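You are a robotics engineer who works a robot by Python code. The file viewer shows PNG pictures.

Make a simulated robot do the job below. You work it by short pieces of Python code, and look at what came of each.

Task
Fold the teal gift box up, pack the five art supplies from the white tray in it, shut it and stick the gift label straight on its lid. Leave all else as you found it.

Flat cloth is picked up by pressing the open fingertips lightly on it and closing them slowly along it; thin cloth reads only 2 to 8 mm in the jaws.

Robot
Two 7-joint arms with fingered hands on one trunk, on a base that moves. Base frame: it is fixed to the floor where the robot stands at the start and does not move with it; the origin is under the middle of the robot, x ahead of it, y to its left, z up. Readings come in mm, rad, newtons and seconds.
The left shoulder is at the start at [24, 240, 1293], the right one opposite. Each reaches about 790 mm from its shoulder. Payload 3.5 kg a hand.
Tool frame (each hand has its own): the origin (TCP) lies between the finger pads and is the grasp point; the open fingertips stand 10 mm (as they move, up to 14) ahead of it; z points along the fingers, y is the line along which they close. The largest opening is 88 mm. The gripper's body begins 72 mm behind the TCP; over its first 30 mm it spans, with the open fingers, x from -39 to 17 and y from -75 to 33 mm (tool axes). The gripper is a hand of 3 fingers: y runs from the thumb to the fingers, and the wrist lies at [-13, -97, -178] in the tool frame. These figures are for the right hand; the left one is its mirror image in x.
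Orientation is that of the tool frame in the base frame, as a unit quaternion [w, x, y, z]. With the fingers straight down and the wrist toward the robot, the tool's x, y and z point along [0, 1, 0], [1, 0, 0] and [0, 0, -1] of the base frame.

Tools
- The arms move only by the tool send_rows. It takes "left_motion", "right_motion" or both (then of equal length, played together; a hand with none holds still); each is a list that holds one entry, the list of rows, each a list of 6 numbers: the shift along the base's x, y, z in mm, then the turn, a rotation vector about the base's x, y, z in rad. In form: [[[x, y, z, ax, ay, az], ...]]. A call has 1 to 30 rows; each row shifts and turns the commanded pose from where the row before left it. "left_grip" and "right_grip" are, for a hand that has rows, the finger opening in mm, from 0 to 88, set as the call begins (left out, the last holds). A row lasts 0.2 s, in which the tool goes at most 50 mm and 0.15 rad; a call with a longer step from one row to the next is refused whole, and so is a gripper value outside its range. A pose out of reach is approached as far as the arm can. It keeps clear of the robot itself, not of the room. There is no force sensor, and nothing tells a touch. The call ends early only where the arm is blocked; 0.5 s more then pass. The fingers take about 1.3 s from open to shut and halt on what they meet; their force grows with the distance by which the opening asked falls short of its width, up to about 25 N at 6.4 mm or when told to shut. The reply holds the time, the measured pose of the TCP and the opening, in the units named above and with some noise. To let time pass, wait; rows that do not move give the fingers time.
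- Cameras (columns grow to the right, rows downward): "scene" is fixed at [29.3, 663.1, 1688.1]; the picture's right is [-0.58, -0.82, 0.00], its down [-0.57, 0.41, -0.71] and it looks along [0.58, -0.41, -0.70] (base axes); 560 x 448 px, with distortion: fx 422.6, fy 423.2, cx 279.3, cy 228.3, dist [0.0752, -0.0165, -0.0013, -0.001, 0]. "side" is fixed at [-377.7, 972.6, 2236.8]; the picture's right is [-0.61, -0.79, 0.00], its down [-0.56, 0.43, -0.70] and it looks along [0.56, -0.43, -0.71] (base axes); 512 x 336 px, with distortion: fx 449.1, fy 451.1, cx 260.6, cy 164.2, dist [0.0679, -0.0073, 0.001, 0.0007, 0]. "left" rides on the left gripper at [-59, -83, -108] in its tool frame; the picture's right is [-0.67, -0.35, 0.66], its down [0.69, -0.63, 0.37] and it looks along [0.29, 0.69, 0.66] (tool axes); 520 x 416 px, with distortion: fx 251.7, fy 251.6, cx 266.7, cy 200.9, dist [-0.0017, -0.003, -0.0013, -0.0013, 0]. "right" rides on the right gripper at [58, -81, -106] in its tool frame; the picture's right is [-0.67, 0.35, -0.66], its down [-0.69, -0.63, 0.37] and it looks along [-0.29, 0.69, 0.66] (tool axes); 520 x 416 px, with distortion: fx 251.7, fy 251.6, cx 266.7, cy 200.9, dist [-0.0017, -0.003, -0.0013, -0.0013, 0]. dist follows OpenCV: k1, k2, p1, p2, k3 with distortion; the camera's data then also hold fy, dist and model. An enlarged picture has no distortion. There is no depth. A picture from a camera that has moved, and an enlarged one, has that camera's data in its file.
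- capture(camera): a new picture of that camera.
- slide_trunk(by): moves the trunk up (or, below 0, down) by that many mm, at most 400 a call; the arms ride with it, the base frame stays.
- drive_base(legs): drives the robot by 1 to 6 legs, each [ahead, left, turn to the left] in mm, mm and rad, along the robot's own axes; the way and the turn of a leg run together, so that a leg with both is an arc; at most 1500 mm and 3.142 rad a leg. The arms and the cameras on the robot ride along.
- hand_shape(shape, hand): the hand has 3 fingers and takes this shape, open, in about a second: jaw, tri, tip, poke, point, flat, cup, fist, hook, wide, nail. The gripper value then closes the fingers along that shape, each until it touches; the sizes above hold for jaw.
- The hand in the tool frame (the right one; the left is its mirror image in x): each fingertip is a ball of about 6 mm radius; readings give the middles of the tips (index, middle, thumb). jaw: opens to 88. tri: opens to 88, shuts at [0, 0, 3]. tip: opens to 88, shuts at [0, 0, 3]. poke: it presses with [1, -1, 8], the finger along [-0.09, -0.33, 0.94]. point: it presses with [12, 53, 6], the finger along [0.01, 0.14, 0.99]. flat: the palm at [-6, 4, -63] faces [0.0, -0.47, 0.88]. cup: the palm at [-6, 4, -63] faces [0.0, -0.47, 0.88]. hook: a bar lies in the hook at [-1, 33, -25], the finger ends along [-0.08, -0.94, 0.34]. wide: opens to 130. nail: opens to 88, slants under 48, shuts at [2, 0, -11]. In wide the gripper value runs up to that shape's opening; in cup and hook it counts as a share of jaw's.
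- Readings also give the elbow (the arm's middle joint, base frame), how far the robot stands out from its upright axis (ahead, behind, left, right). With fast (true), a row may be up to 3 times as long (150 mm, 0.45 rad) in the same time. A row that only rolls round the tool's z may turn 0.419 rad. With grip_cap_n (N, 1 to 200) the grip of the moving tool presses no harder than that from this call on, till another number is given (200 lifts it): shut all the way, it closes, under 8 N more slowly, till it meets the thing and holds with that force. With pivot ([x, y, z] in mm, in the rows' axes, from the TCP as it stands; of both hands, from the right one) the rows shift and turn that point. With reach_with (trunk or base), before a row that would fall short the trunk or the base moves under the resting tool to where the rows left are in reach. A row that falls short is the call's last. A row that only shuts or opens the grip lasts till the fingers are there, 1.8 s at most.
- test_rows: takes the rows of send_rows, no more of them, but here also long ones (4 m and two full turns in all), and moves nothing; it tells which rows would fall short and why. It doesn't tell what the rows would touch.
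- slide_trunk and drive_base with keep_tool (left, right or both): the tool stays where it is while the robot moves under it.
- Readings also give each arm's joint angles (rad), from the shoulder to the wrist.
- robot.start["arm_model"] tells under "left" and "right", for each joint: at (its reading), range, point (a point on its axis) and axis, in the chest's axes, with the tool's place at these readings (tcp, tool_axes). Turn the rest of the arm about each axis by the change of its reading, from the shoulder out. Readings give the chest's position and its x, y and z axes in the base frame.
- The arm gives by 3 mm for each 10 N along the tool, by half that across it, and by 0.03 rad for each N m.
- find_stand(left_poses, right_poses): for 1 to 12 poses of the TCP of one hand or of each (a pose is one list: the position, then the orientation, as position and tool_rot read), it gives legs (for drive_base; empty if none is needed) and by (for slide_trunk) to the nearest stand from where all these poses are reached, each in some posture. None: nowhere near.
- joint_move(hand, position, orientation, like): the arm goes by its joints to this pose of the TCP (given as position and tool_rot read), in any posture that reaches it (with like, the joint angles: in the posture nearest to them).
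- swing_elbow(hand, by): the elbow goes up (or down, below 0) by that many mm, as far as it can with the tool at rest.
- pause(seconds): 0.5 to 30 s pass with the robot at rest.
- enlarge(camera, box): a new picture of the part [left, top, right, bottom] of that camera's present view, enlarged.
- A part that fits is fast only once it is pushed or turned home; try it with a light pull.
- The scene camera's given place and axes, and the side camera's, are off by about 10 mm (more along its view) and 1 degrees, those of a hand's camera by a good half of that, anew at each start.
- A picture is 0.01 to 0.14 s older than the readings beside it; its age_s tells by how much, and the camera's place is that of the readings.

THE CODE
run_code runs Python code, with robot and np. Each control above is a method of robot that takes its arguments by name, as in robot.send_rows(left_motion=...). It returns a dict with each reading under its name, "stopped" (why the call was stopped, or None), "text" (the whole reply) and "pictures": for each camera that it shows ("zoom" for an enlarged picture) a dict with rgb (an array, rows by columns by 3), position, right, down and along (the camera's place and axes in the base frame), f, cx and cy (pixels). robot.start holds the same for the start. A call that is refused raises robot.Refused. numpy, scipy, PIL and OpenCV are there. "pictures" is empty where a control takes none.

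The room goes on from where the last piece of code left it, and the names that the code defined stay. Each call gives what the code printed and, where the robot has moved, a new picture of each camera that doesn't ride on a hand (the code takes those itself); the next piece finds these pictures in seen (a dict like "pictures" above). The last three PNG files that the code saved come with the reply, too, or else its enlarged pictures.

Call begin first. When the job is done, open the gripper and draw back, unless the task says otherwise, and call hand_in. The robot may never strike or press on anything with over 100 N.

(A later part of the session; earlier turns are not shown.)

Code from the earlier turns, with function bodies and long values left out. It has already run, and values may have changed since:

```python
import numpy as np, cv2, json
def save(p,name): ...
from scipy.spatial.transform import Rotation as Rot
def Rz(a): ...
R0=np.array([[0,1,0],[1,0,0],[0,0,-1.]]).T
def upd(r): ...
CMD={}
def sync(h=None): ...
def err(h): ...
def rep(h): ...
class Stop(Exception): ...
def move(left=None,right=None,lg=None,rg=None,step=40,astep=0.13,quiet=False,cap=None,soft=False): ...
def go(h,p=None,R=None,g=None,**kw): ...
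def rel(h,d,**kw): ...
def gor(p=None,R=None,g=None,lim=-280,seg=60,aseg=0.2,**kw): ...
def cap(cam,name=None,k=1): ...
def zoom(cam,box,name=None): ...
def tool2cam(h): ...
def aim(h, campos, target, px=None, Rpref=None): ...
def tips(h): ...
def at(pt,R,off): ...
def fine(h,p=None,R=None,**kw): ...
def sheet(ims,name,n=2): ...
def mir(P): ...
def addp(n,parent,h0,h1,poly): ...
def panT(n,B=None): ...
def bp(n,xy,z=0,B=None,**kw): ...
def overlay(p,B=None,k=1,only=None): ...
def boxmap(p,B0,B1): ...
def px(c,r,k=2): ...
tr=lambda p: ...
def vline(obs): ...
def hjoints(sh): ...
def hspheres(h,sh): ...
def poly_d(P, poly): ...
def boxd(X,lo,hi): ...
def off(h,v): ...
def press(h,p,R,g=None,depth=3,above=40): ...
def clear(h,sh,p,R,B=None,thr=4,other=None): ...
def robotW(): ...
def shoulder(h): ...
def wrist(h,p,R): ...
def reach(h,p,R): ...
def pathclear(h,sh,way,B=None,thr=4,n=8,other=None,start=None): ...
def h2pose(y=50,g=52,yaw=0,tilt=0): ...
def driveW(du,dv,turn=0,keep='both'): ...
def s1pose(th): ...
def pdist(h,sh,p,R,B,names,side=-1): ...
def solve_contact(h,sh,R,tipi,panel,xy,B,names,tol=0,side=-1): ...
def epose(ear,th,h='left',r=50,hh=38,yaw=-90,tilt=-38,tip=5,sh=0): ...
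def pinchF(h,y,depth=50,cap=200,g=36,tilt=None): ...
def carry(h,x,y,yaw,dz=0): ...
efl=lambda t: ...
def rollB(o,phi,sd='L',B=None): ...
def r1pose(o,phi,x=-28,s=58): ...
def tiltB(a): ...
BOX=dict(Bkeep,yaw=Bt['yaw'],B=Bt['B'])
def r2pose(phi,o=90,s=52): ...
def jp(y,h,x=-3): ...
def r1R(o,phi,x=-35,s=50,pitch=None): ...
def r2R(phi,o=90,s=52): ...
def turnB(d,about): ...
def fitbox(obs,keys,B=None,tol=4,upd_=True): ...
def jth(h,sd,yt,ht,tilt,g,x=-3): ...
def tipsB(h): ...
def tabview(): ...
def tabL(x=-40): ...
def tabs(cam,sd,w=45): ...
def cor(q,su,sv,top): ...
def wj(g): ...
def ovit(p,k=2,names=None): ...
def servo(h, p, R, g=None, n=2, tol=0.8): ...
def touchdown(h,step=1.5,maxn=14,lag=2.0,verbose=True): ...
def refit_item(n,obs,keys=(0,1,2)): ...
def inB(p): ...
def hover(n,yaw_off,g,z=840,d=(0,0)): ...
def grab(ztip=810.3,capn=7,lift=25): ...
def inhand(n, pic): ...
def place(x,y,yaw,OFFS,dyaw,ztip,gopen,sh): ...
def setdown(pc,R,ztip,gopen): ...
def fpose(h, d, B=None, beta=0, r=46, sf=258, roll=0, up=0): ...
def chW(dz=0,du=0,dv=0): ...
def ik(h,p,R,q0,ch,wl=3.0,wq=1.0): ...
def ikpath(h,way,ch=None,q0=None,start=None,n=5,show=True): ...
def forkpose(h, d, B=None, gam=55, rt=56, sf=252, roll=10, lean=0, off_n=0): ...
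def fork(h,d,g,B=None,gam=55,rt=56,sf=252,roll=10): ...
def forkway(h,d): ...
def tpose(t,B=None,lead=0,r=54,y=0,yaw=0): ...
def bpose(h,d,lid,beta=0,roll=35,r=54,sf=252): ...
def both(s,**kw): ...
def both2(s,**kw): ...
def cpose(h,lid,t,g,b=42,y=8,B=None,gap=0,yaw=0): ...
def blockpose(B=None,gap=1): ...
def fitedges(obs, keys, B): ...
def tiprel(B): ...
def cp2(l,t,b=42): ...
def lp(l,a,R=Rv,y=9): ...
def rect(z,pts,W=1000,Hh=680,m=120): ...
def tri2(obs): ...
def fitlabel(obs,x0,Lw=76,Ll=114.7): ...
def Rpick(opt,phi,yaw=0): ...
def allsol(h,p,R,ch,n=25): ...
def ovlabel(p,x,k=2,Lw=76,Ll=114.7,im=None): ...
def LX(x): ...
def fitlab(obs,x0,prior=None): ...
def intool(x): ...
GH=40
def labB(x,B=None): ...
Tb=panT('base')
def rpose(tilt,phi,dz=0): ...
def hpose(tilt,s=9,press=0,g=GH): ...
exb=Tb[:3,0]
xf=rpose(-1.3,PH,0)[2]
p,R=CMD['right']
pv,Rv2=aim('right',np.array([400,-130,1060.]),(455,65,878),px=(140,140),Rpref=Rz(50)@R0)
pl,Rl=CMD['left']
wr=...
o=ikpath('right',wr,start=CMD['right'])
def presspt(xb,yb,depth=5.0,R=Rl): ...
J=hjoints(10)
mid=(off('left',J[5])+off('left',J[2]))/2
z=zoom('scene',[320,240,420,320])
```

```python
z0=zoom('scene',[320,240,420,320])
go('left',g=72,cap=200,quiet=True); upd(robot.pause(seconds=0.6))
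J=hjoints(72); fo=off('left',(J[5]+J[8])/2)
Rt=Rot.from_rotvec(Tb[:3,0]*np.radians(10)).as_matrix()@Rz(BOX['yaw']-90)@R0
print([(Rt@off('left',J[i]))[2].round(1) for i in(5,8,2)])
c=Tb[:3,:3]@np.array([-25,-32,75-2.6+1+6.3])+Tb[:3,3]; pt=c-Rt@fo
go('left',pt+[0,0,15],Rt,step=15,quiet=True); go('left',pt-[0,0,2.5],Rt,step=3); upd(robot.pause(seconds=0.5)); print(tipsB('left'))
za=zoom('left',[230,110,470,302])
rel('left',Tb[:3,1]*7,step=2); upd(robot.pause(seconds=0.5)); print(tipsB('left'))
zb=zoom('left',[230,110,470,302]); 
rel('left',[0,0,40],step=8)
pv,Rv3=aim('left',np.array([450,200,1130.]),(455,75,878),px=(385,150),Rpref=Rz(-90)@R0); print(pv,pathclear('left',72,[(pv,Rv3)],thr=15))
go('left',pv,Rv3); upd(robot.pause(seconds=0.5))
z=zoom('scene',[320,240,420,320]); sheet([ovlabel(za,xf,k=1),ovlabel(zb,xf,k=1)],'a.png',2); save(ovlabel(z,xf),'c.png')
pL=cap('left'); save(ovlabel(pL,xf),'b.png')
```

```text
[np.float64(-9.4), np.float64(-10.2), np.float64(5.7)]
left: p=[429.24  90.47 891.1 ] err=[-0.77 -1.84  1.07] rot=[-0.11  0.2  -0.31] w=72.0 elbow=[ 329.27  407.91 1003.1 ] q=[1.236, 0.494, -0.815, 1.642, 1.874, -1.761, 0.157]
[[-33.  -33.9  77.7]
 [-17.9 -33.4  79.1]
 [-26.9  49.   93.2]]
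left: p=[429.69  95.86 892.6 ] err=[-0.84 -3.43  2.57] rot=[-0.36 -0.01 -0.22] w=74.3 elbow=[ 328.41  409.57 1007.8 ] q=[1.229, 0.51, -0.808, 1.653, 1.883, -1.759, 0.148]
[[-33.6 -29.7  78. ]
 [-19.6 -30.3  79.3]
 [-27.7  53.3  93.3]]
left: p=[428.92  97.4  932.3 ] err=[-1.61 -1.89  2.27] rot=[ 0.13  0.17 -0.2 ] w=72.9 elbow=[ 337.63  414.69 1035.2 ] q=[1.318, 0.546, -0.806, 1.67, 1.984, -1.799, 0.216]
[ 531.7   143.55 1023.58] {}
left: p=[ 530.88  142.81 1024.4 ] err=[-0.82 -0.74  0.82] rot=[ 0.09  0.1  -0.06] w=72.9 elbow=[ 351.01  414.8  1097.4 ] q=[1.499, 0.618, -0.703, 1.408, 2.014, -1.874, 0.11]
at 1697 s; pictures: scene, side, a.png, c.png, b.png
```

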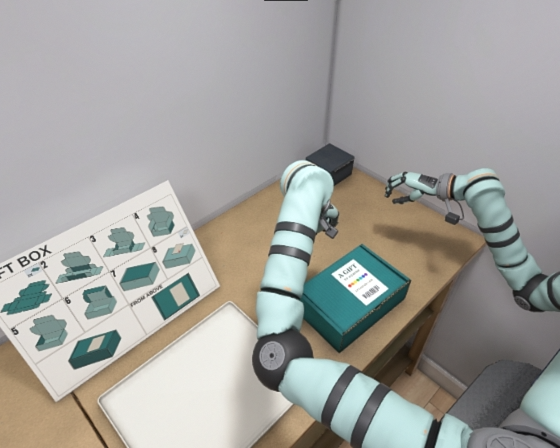

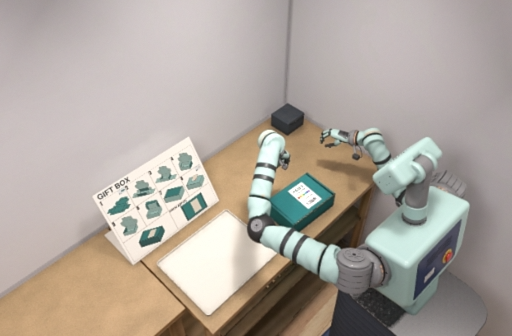

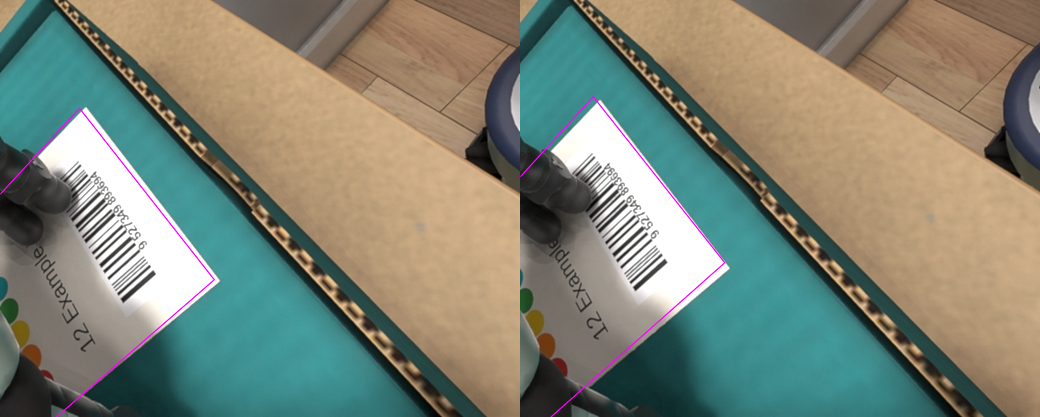

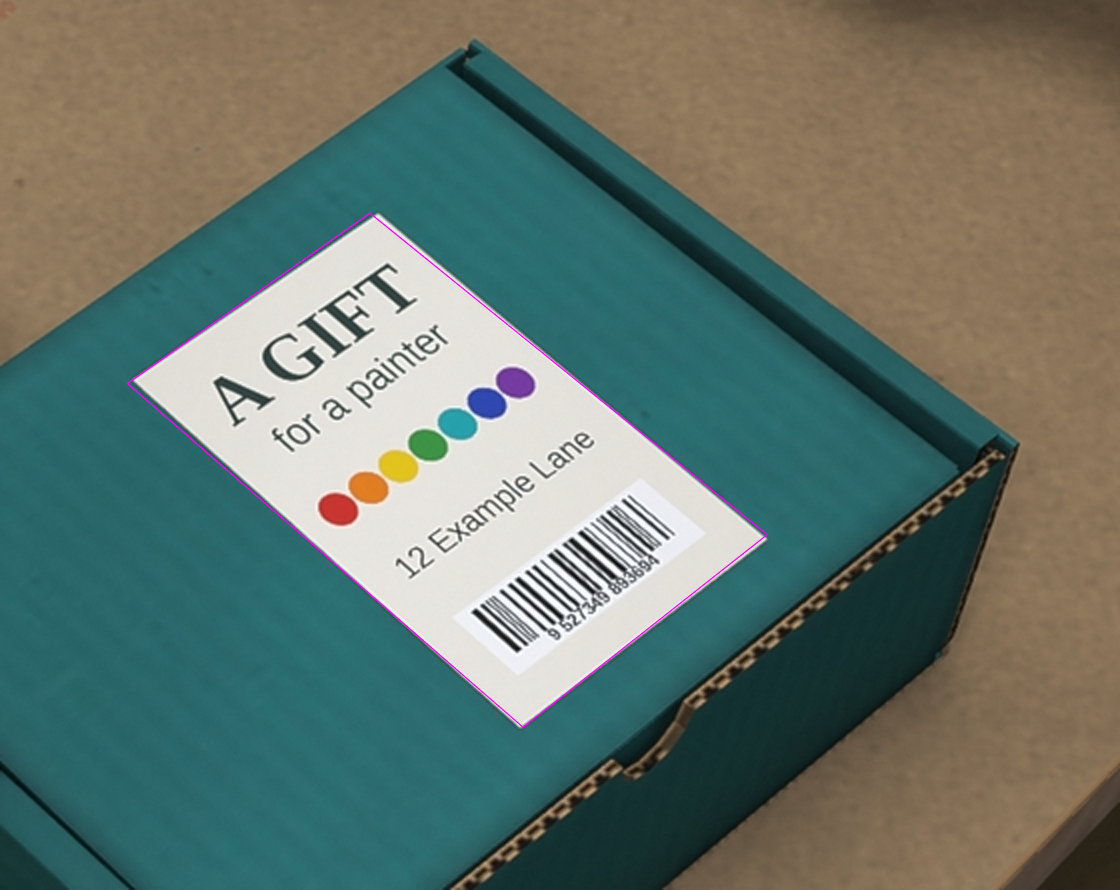

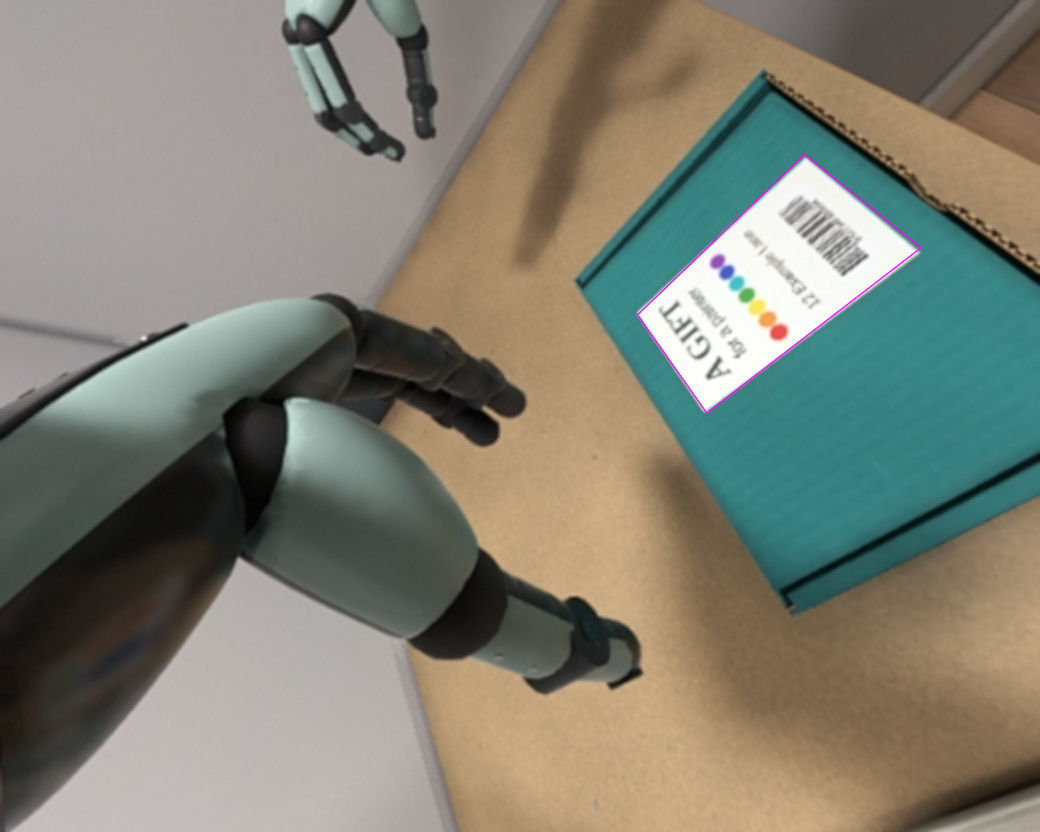

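```python
wl=[(np.array([450,300,1080.]),Rz(-70)@R0)]
print(pathclear('left',72,wl,thr=15)); move(left=wl,lg=70)
go('right',g=60,cap=200)
upd(robot.pause(seconds=0.5))
za=zoom('scene',[285,235,425,360])
upd(robot.pause(seconds=30)); upd(robot.pause(seconds=30))
zb=zoom('scene',[285,235,425,360])
print('change over 60 s',np.abs(cv2.GaussianBlur(za['rgb'].astype(float),(0,0),2)/za['rgb'].mean()-cv2.GaussianBlur(zb['rgb'].astype(float),(0,0),2)/zb['rgb'].mean()).max())
save(cv2.resize(zb['rgb'],None,fx=2,fy=2,interpolation=cv2.INTER_CUBIC),'a.png')
s0=robot.start['pictures']['scene']['rgb']; s1=cap('scene')['rgb']
save(cv2.resize(np.hstack([s0,s1]),None,fx=1.7,fy=1.7,interpolation=cv2.INTER_CUBIC),'b.png')
```

```text
{}
left: p=[ 446.72  297.38 1082.7 ] err=[-3.28 -2.62  2.7 ] rot=[ 0.23  0.02 -0.29] w=73.0 elbow=[ 261.71  581.01 1115.7 ] q=[1.23, 1.196, -0.436, 1.868, 2.365, -1.787, 0.344]
right: p=[ 521.24 -130.24  984.5 ] err=[ 1.24 -0.24 -0.5 ] rot=[ 0.17  0.18 -0.15] w=59.5 elbow=[ 157.61 -211.16  861.1 ] q=[0.564, 0.351, 0.185, 2.121, 0.97, -1.485, 0.387]
change over 60 s 0.022368100790030765
at 1760 s; pictures: scene, side, a.png, b.png
```

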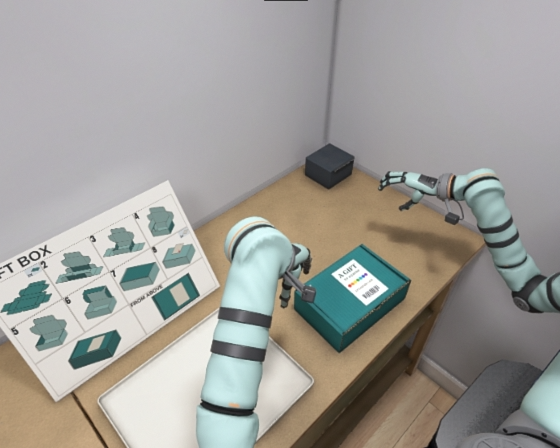

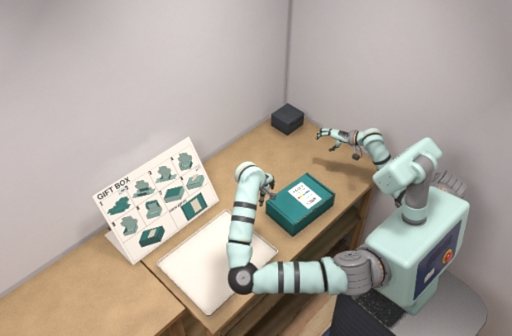

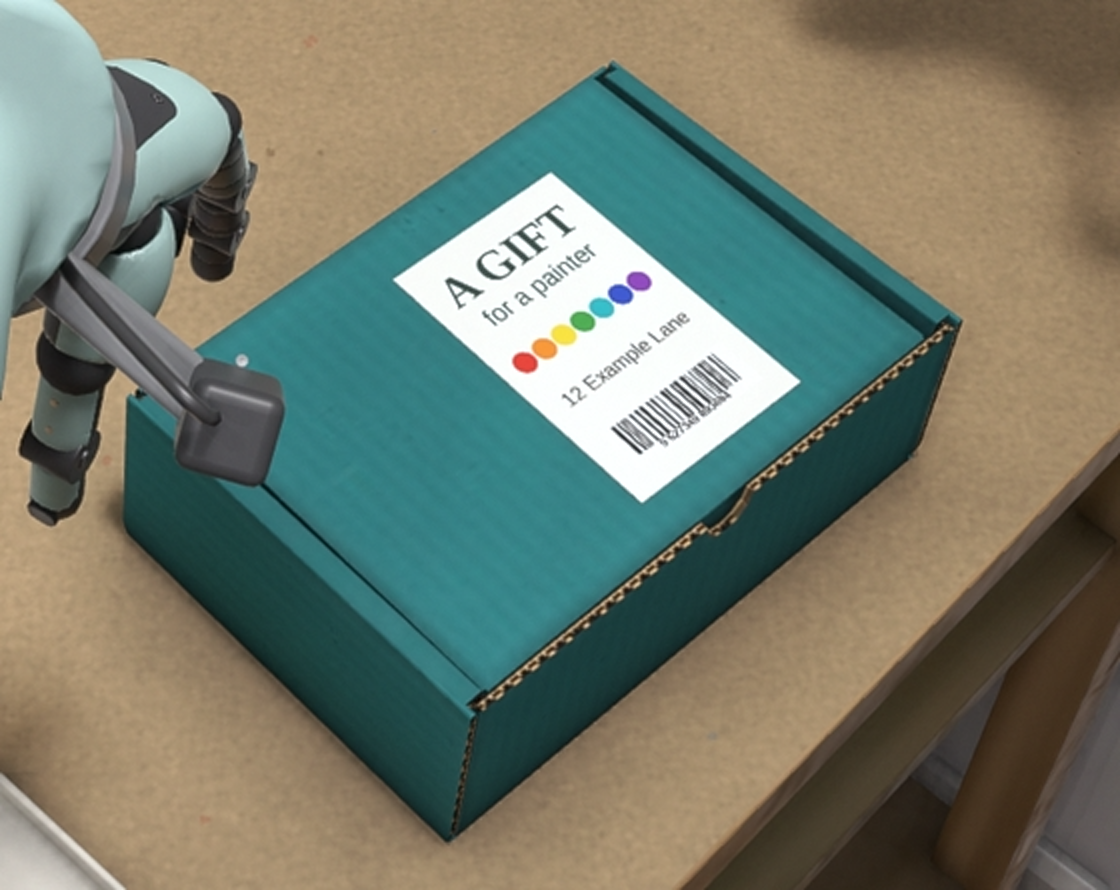

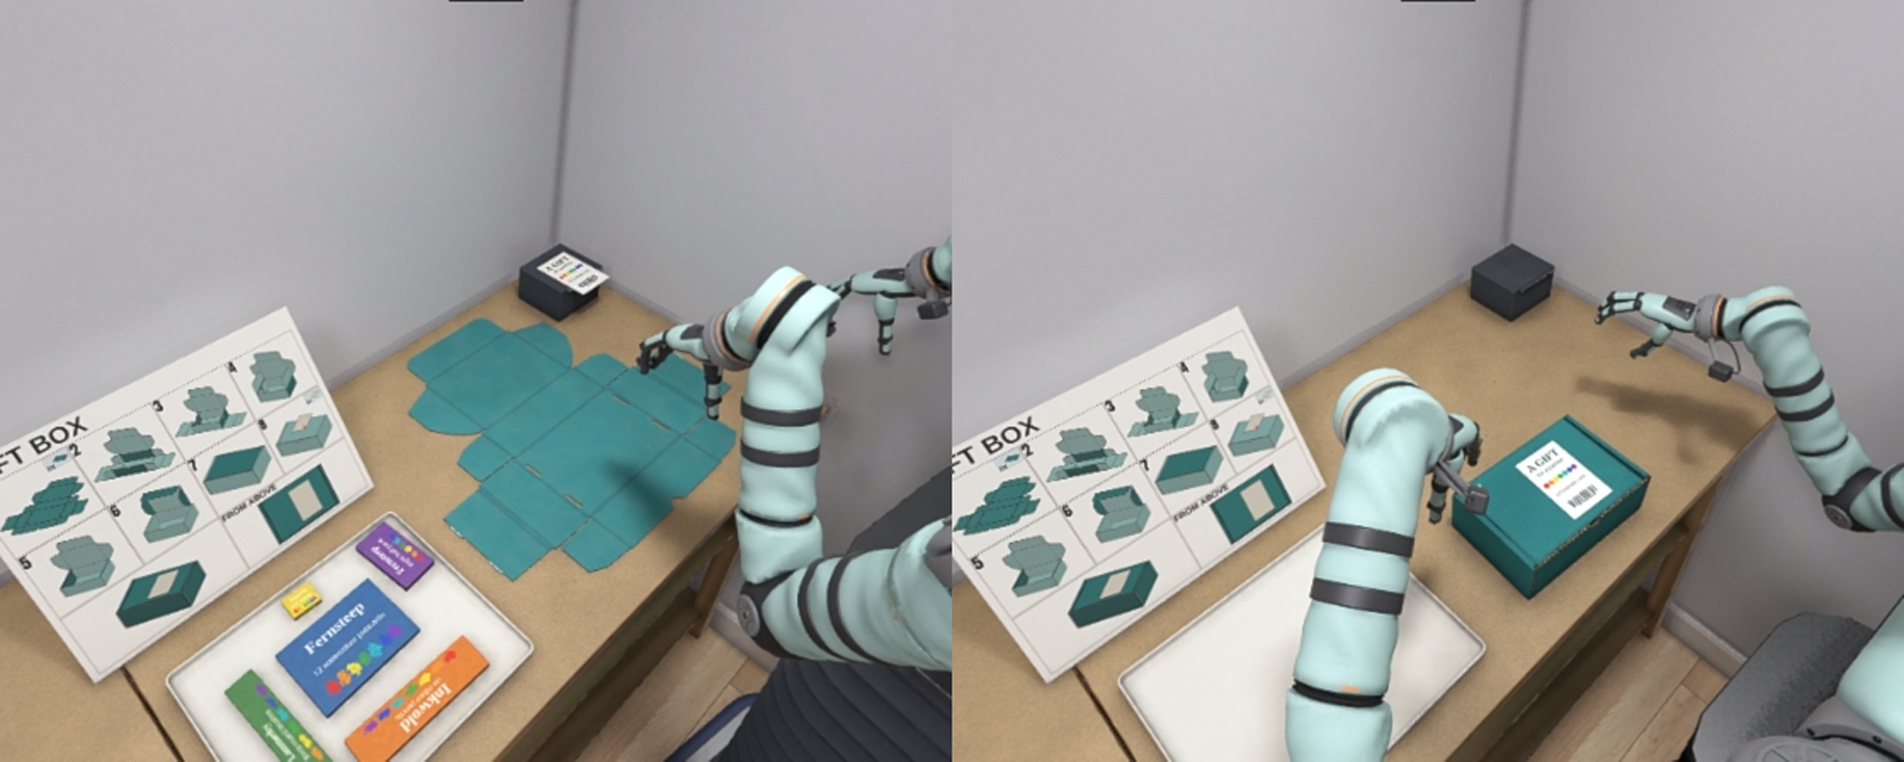

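```python
upd(robot.slide_trunk(by=110)); sync(); rep('left'); rep('right')
o=[(zb,'oL',(78,192,-3),None,px(127,397)),(zb,'oR',(78,-192,-3),None,px(613,62)),(zb,'oR',(-78,-192,-3),None,px(962,320)),(zb,'oL',(-78,192,-3),None,px(472,715))]
Bs=fitedges(o,['x','y','yaw'],BOX)
xs=fitlab([(zb,0,px(393,279)),(zb,1,px(551,172)),(zb,2,px(801,381)),(zb,3,px(642,502))],xf,prior=lambda x:[5*(x[2]-xf[2]),5*(x[4]-xf[4]),5*x[5]])
print('label in box',labB(xs,Bs).mean(0),'turn',round(xs[3]-Bs['yaw'],1))
z=zoom('scene',[285,235,425,360]); save(cv2.resize(z['rgb'],None,fx=2,fy=2,interpolation=cv2.INTER_CUBIC),'a.png')
```

```text
left: p=[ 451.08  298.71 1190.  ] err=[0. 0. 0.] rot=[0. 0. 0.] w=72.9 elbow=[ 235.41  572.22 1256.6 ] q=[1.272, 1.187, -0.702, 1.71, 2.353, -1.621, 0.138]
right: p=[ 521.4  -129.26 1092.7 ] err=[0. 0. 0.] rot=[0. 0. 0.] w=59.9 elbow=[ 123.62 -292.14 1034.6 ] q=[0.515, 0.682, -0.117, 1.965, 0.904, -1.143, 0.579]
{'x': 456.8, 'y': 82.2, 'yaw': -4.1} [-0.4 -0.3  0.1 -1.5  0.8 -0.6 -0.5  1.7]
[454.3  61.2 876.4  -5.3  -1.3   0. ] [-0.3 -0.2 -0.1 -0.2  0.5  0.1 -0.   0.2 -0.   0.1  0. ]
label in box [ -1.  -21.1  73.4] turn -1.2
at 1762 s; pictures: scene, side, a.png
```

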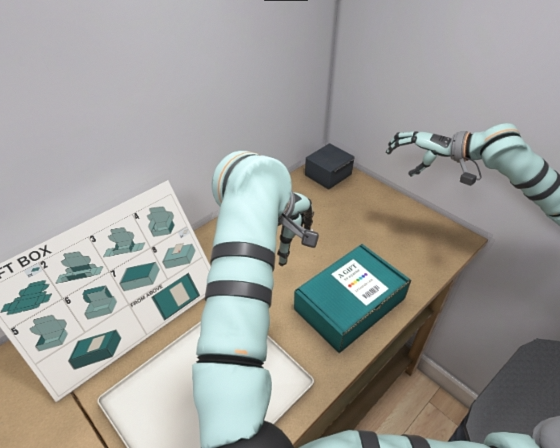

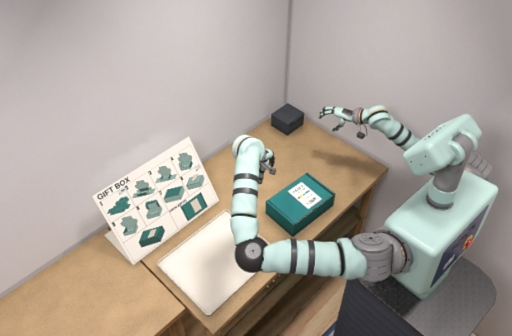

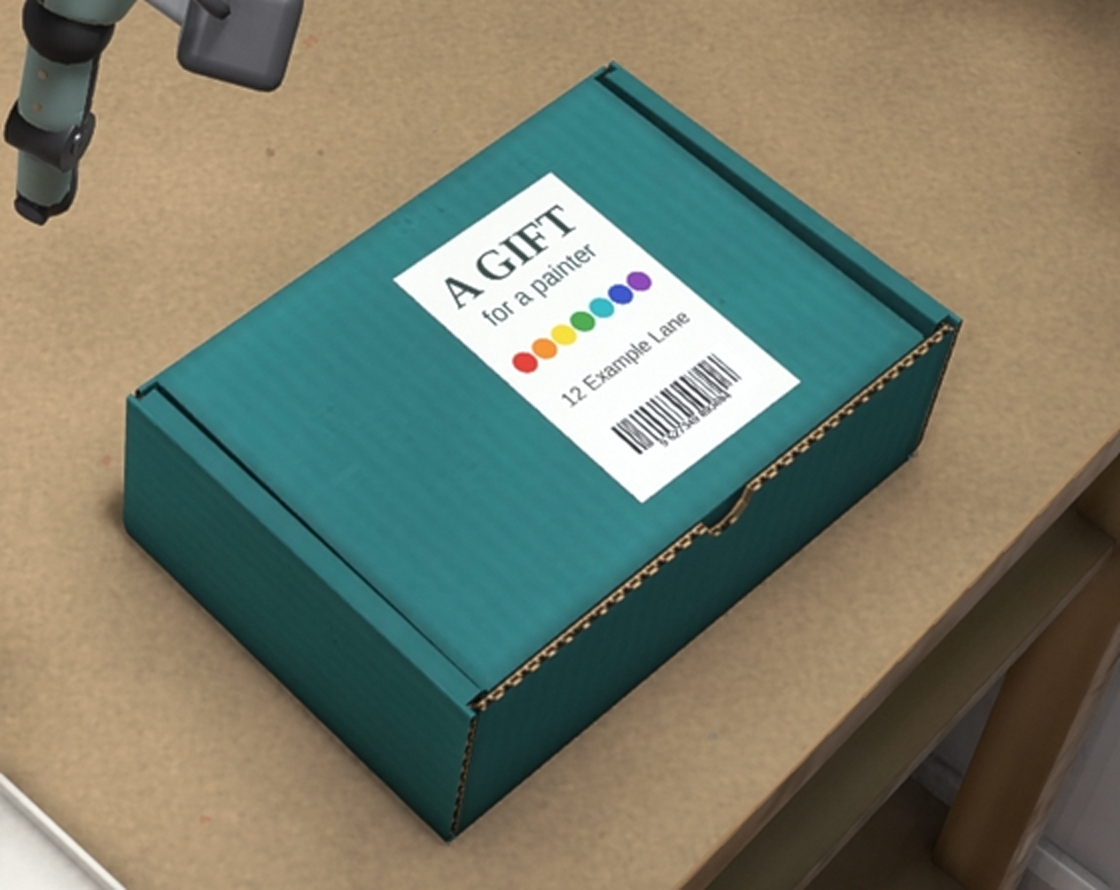

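Request:
hand_in()

```text
Handed in.
```

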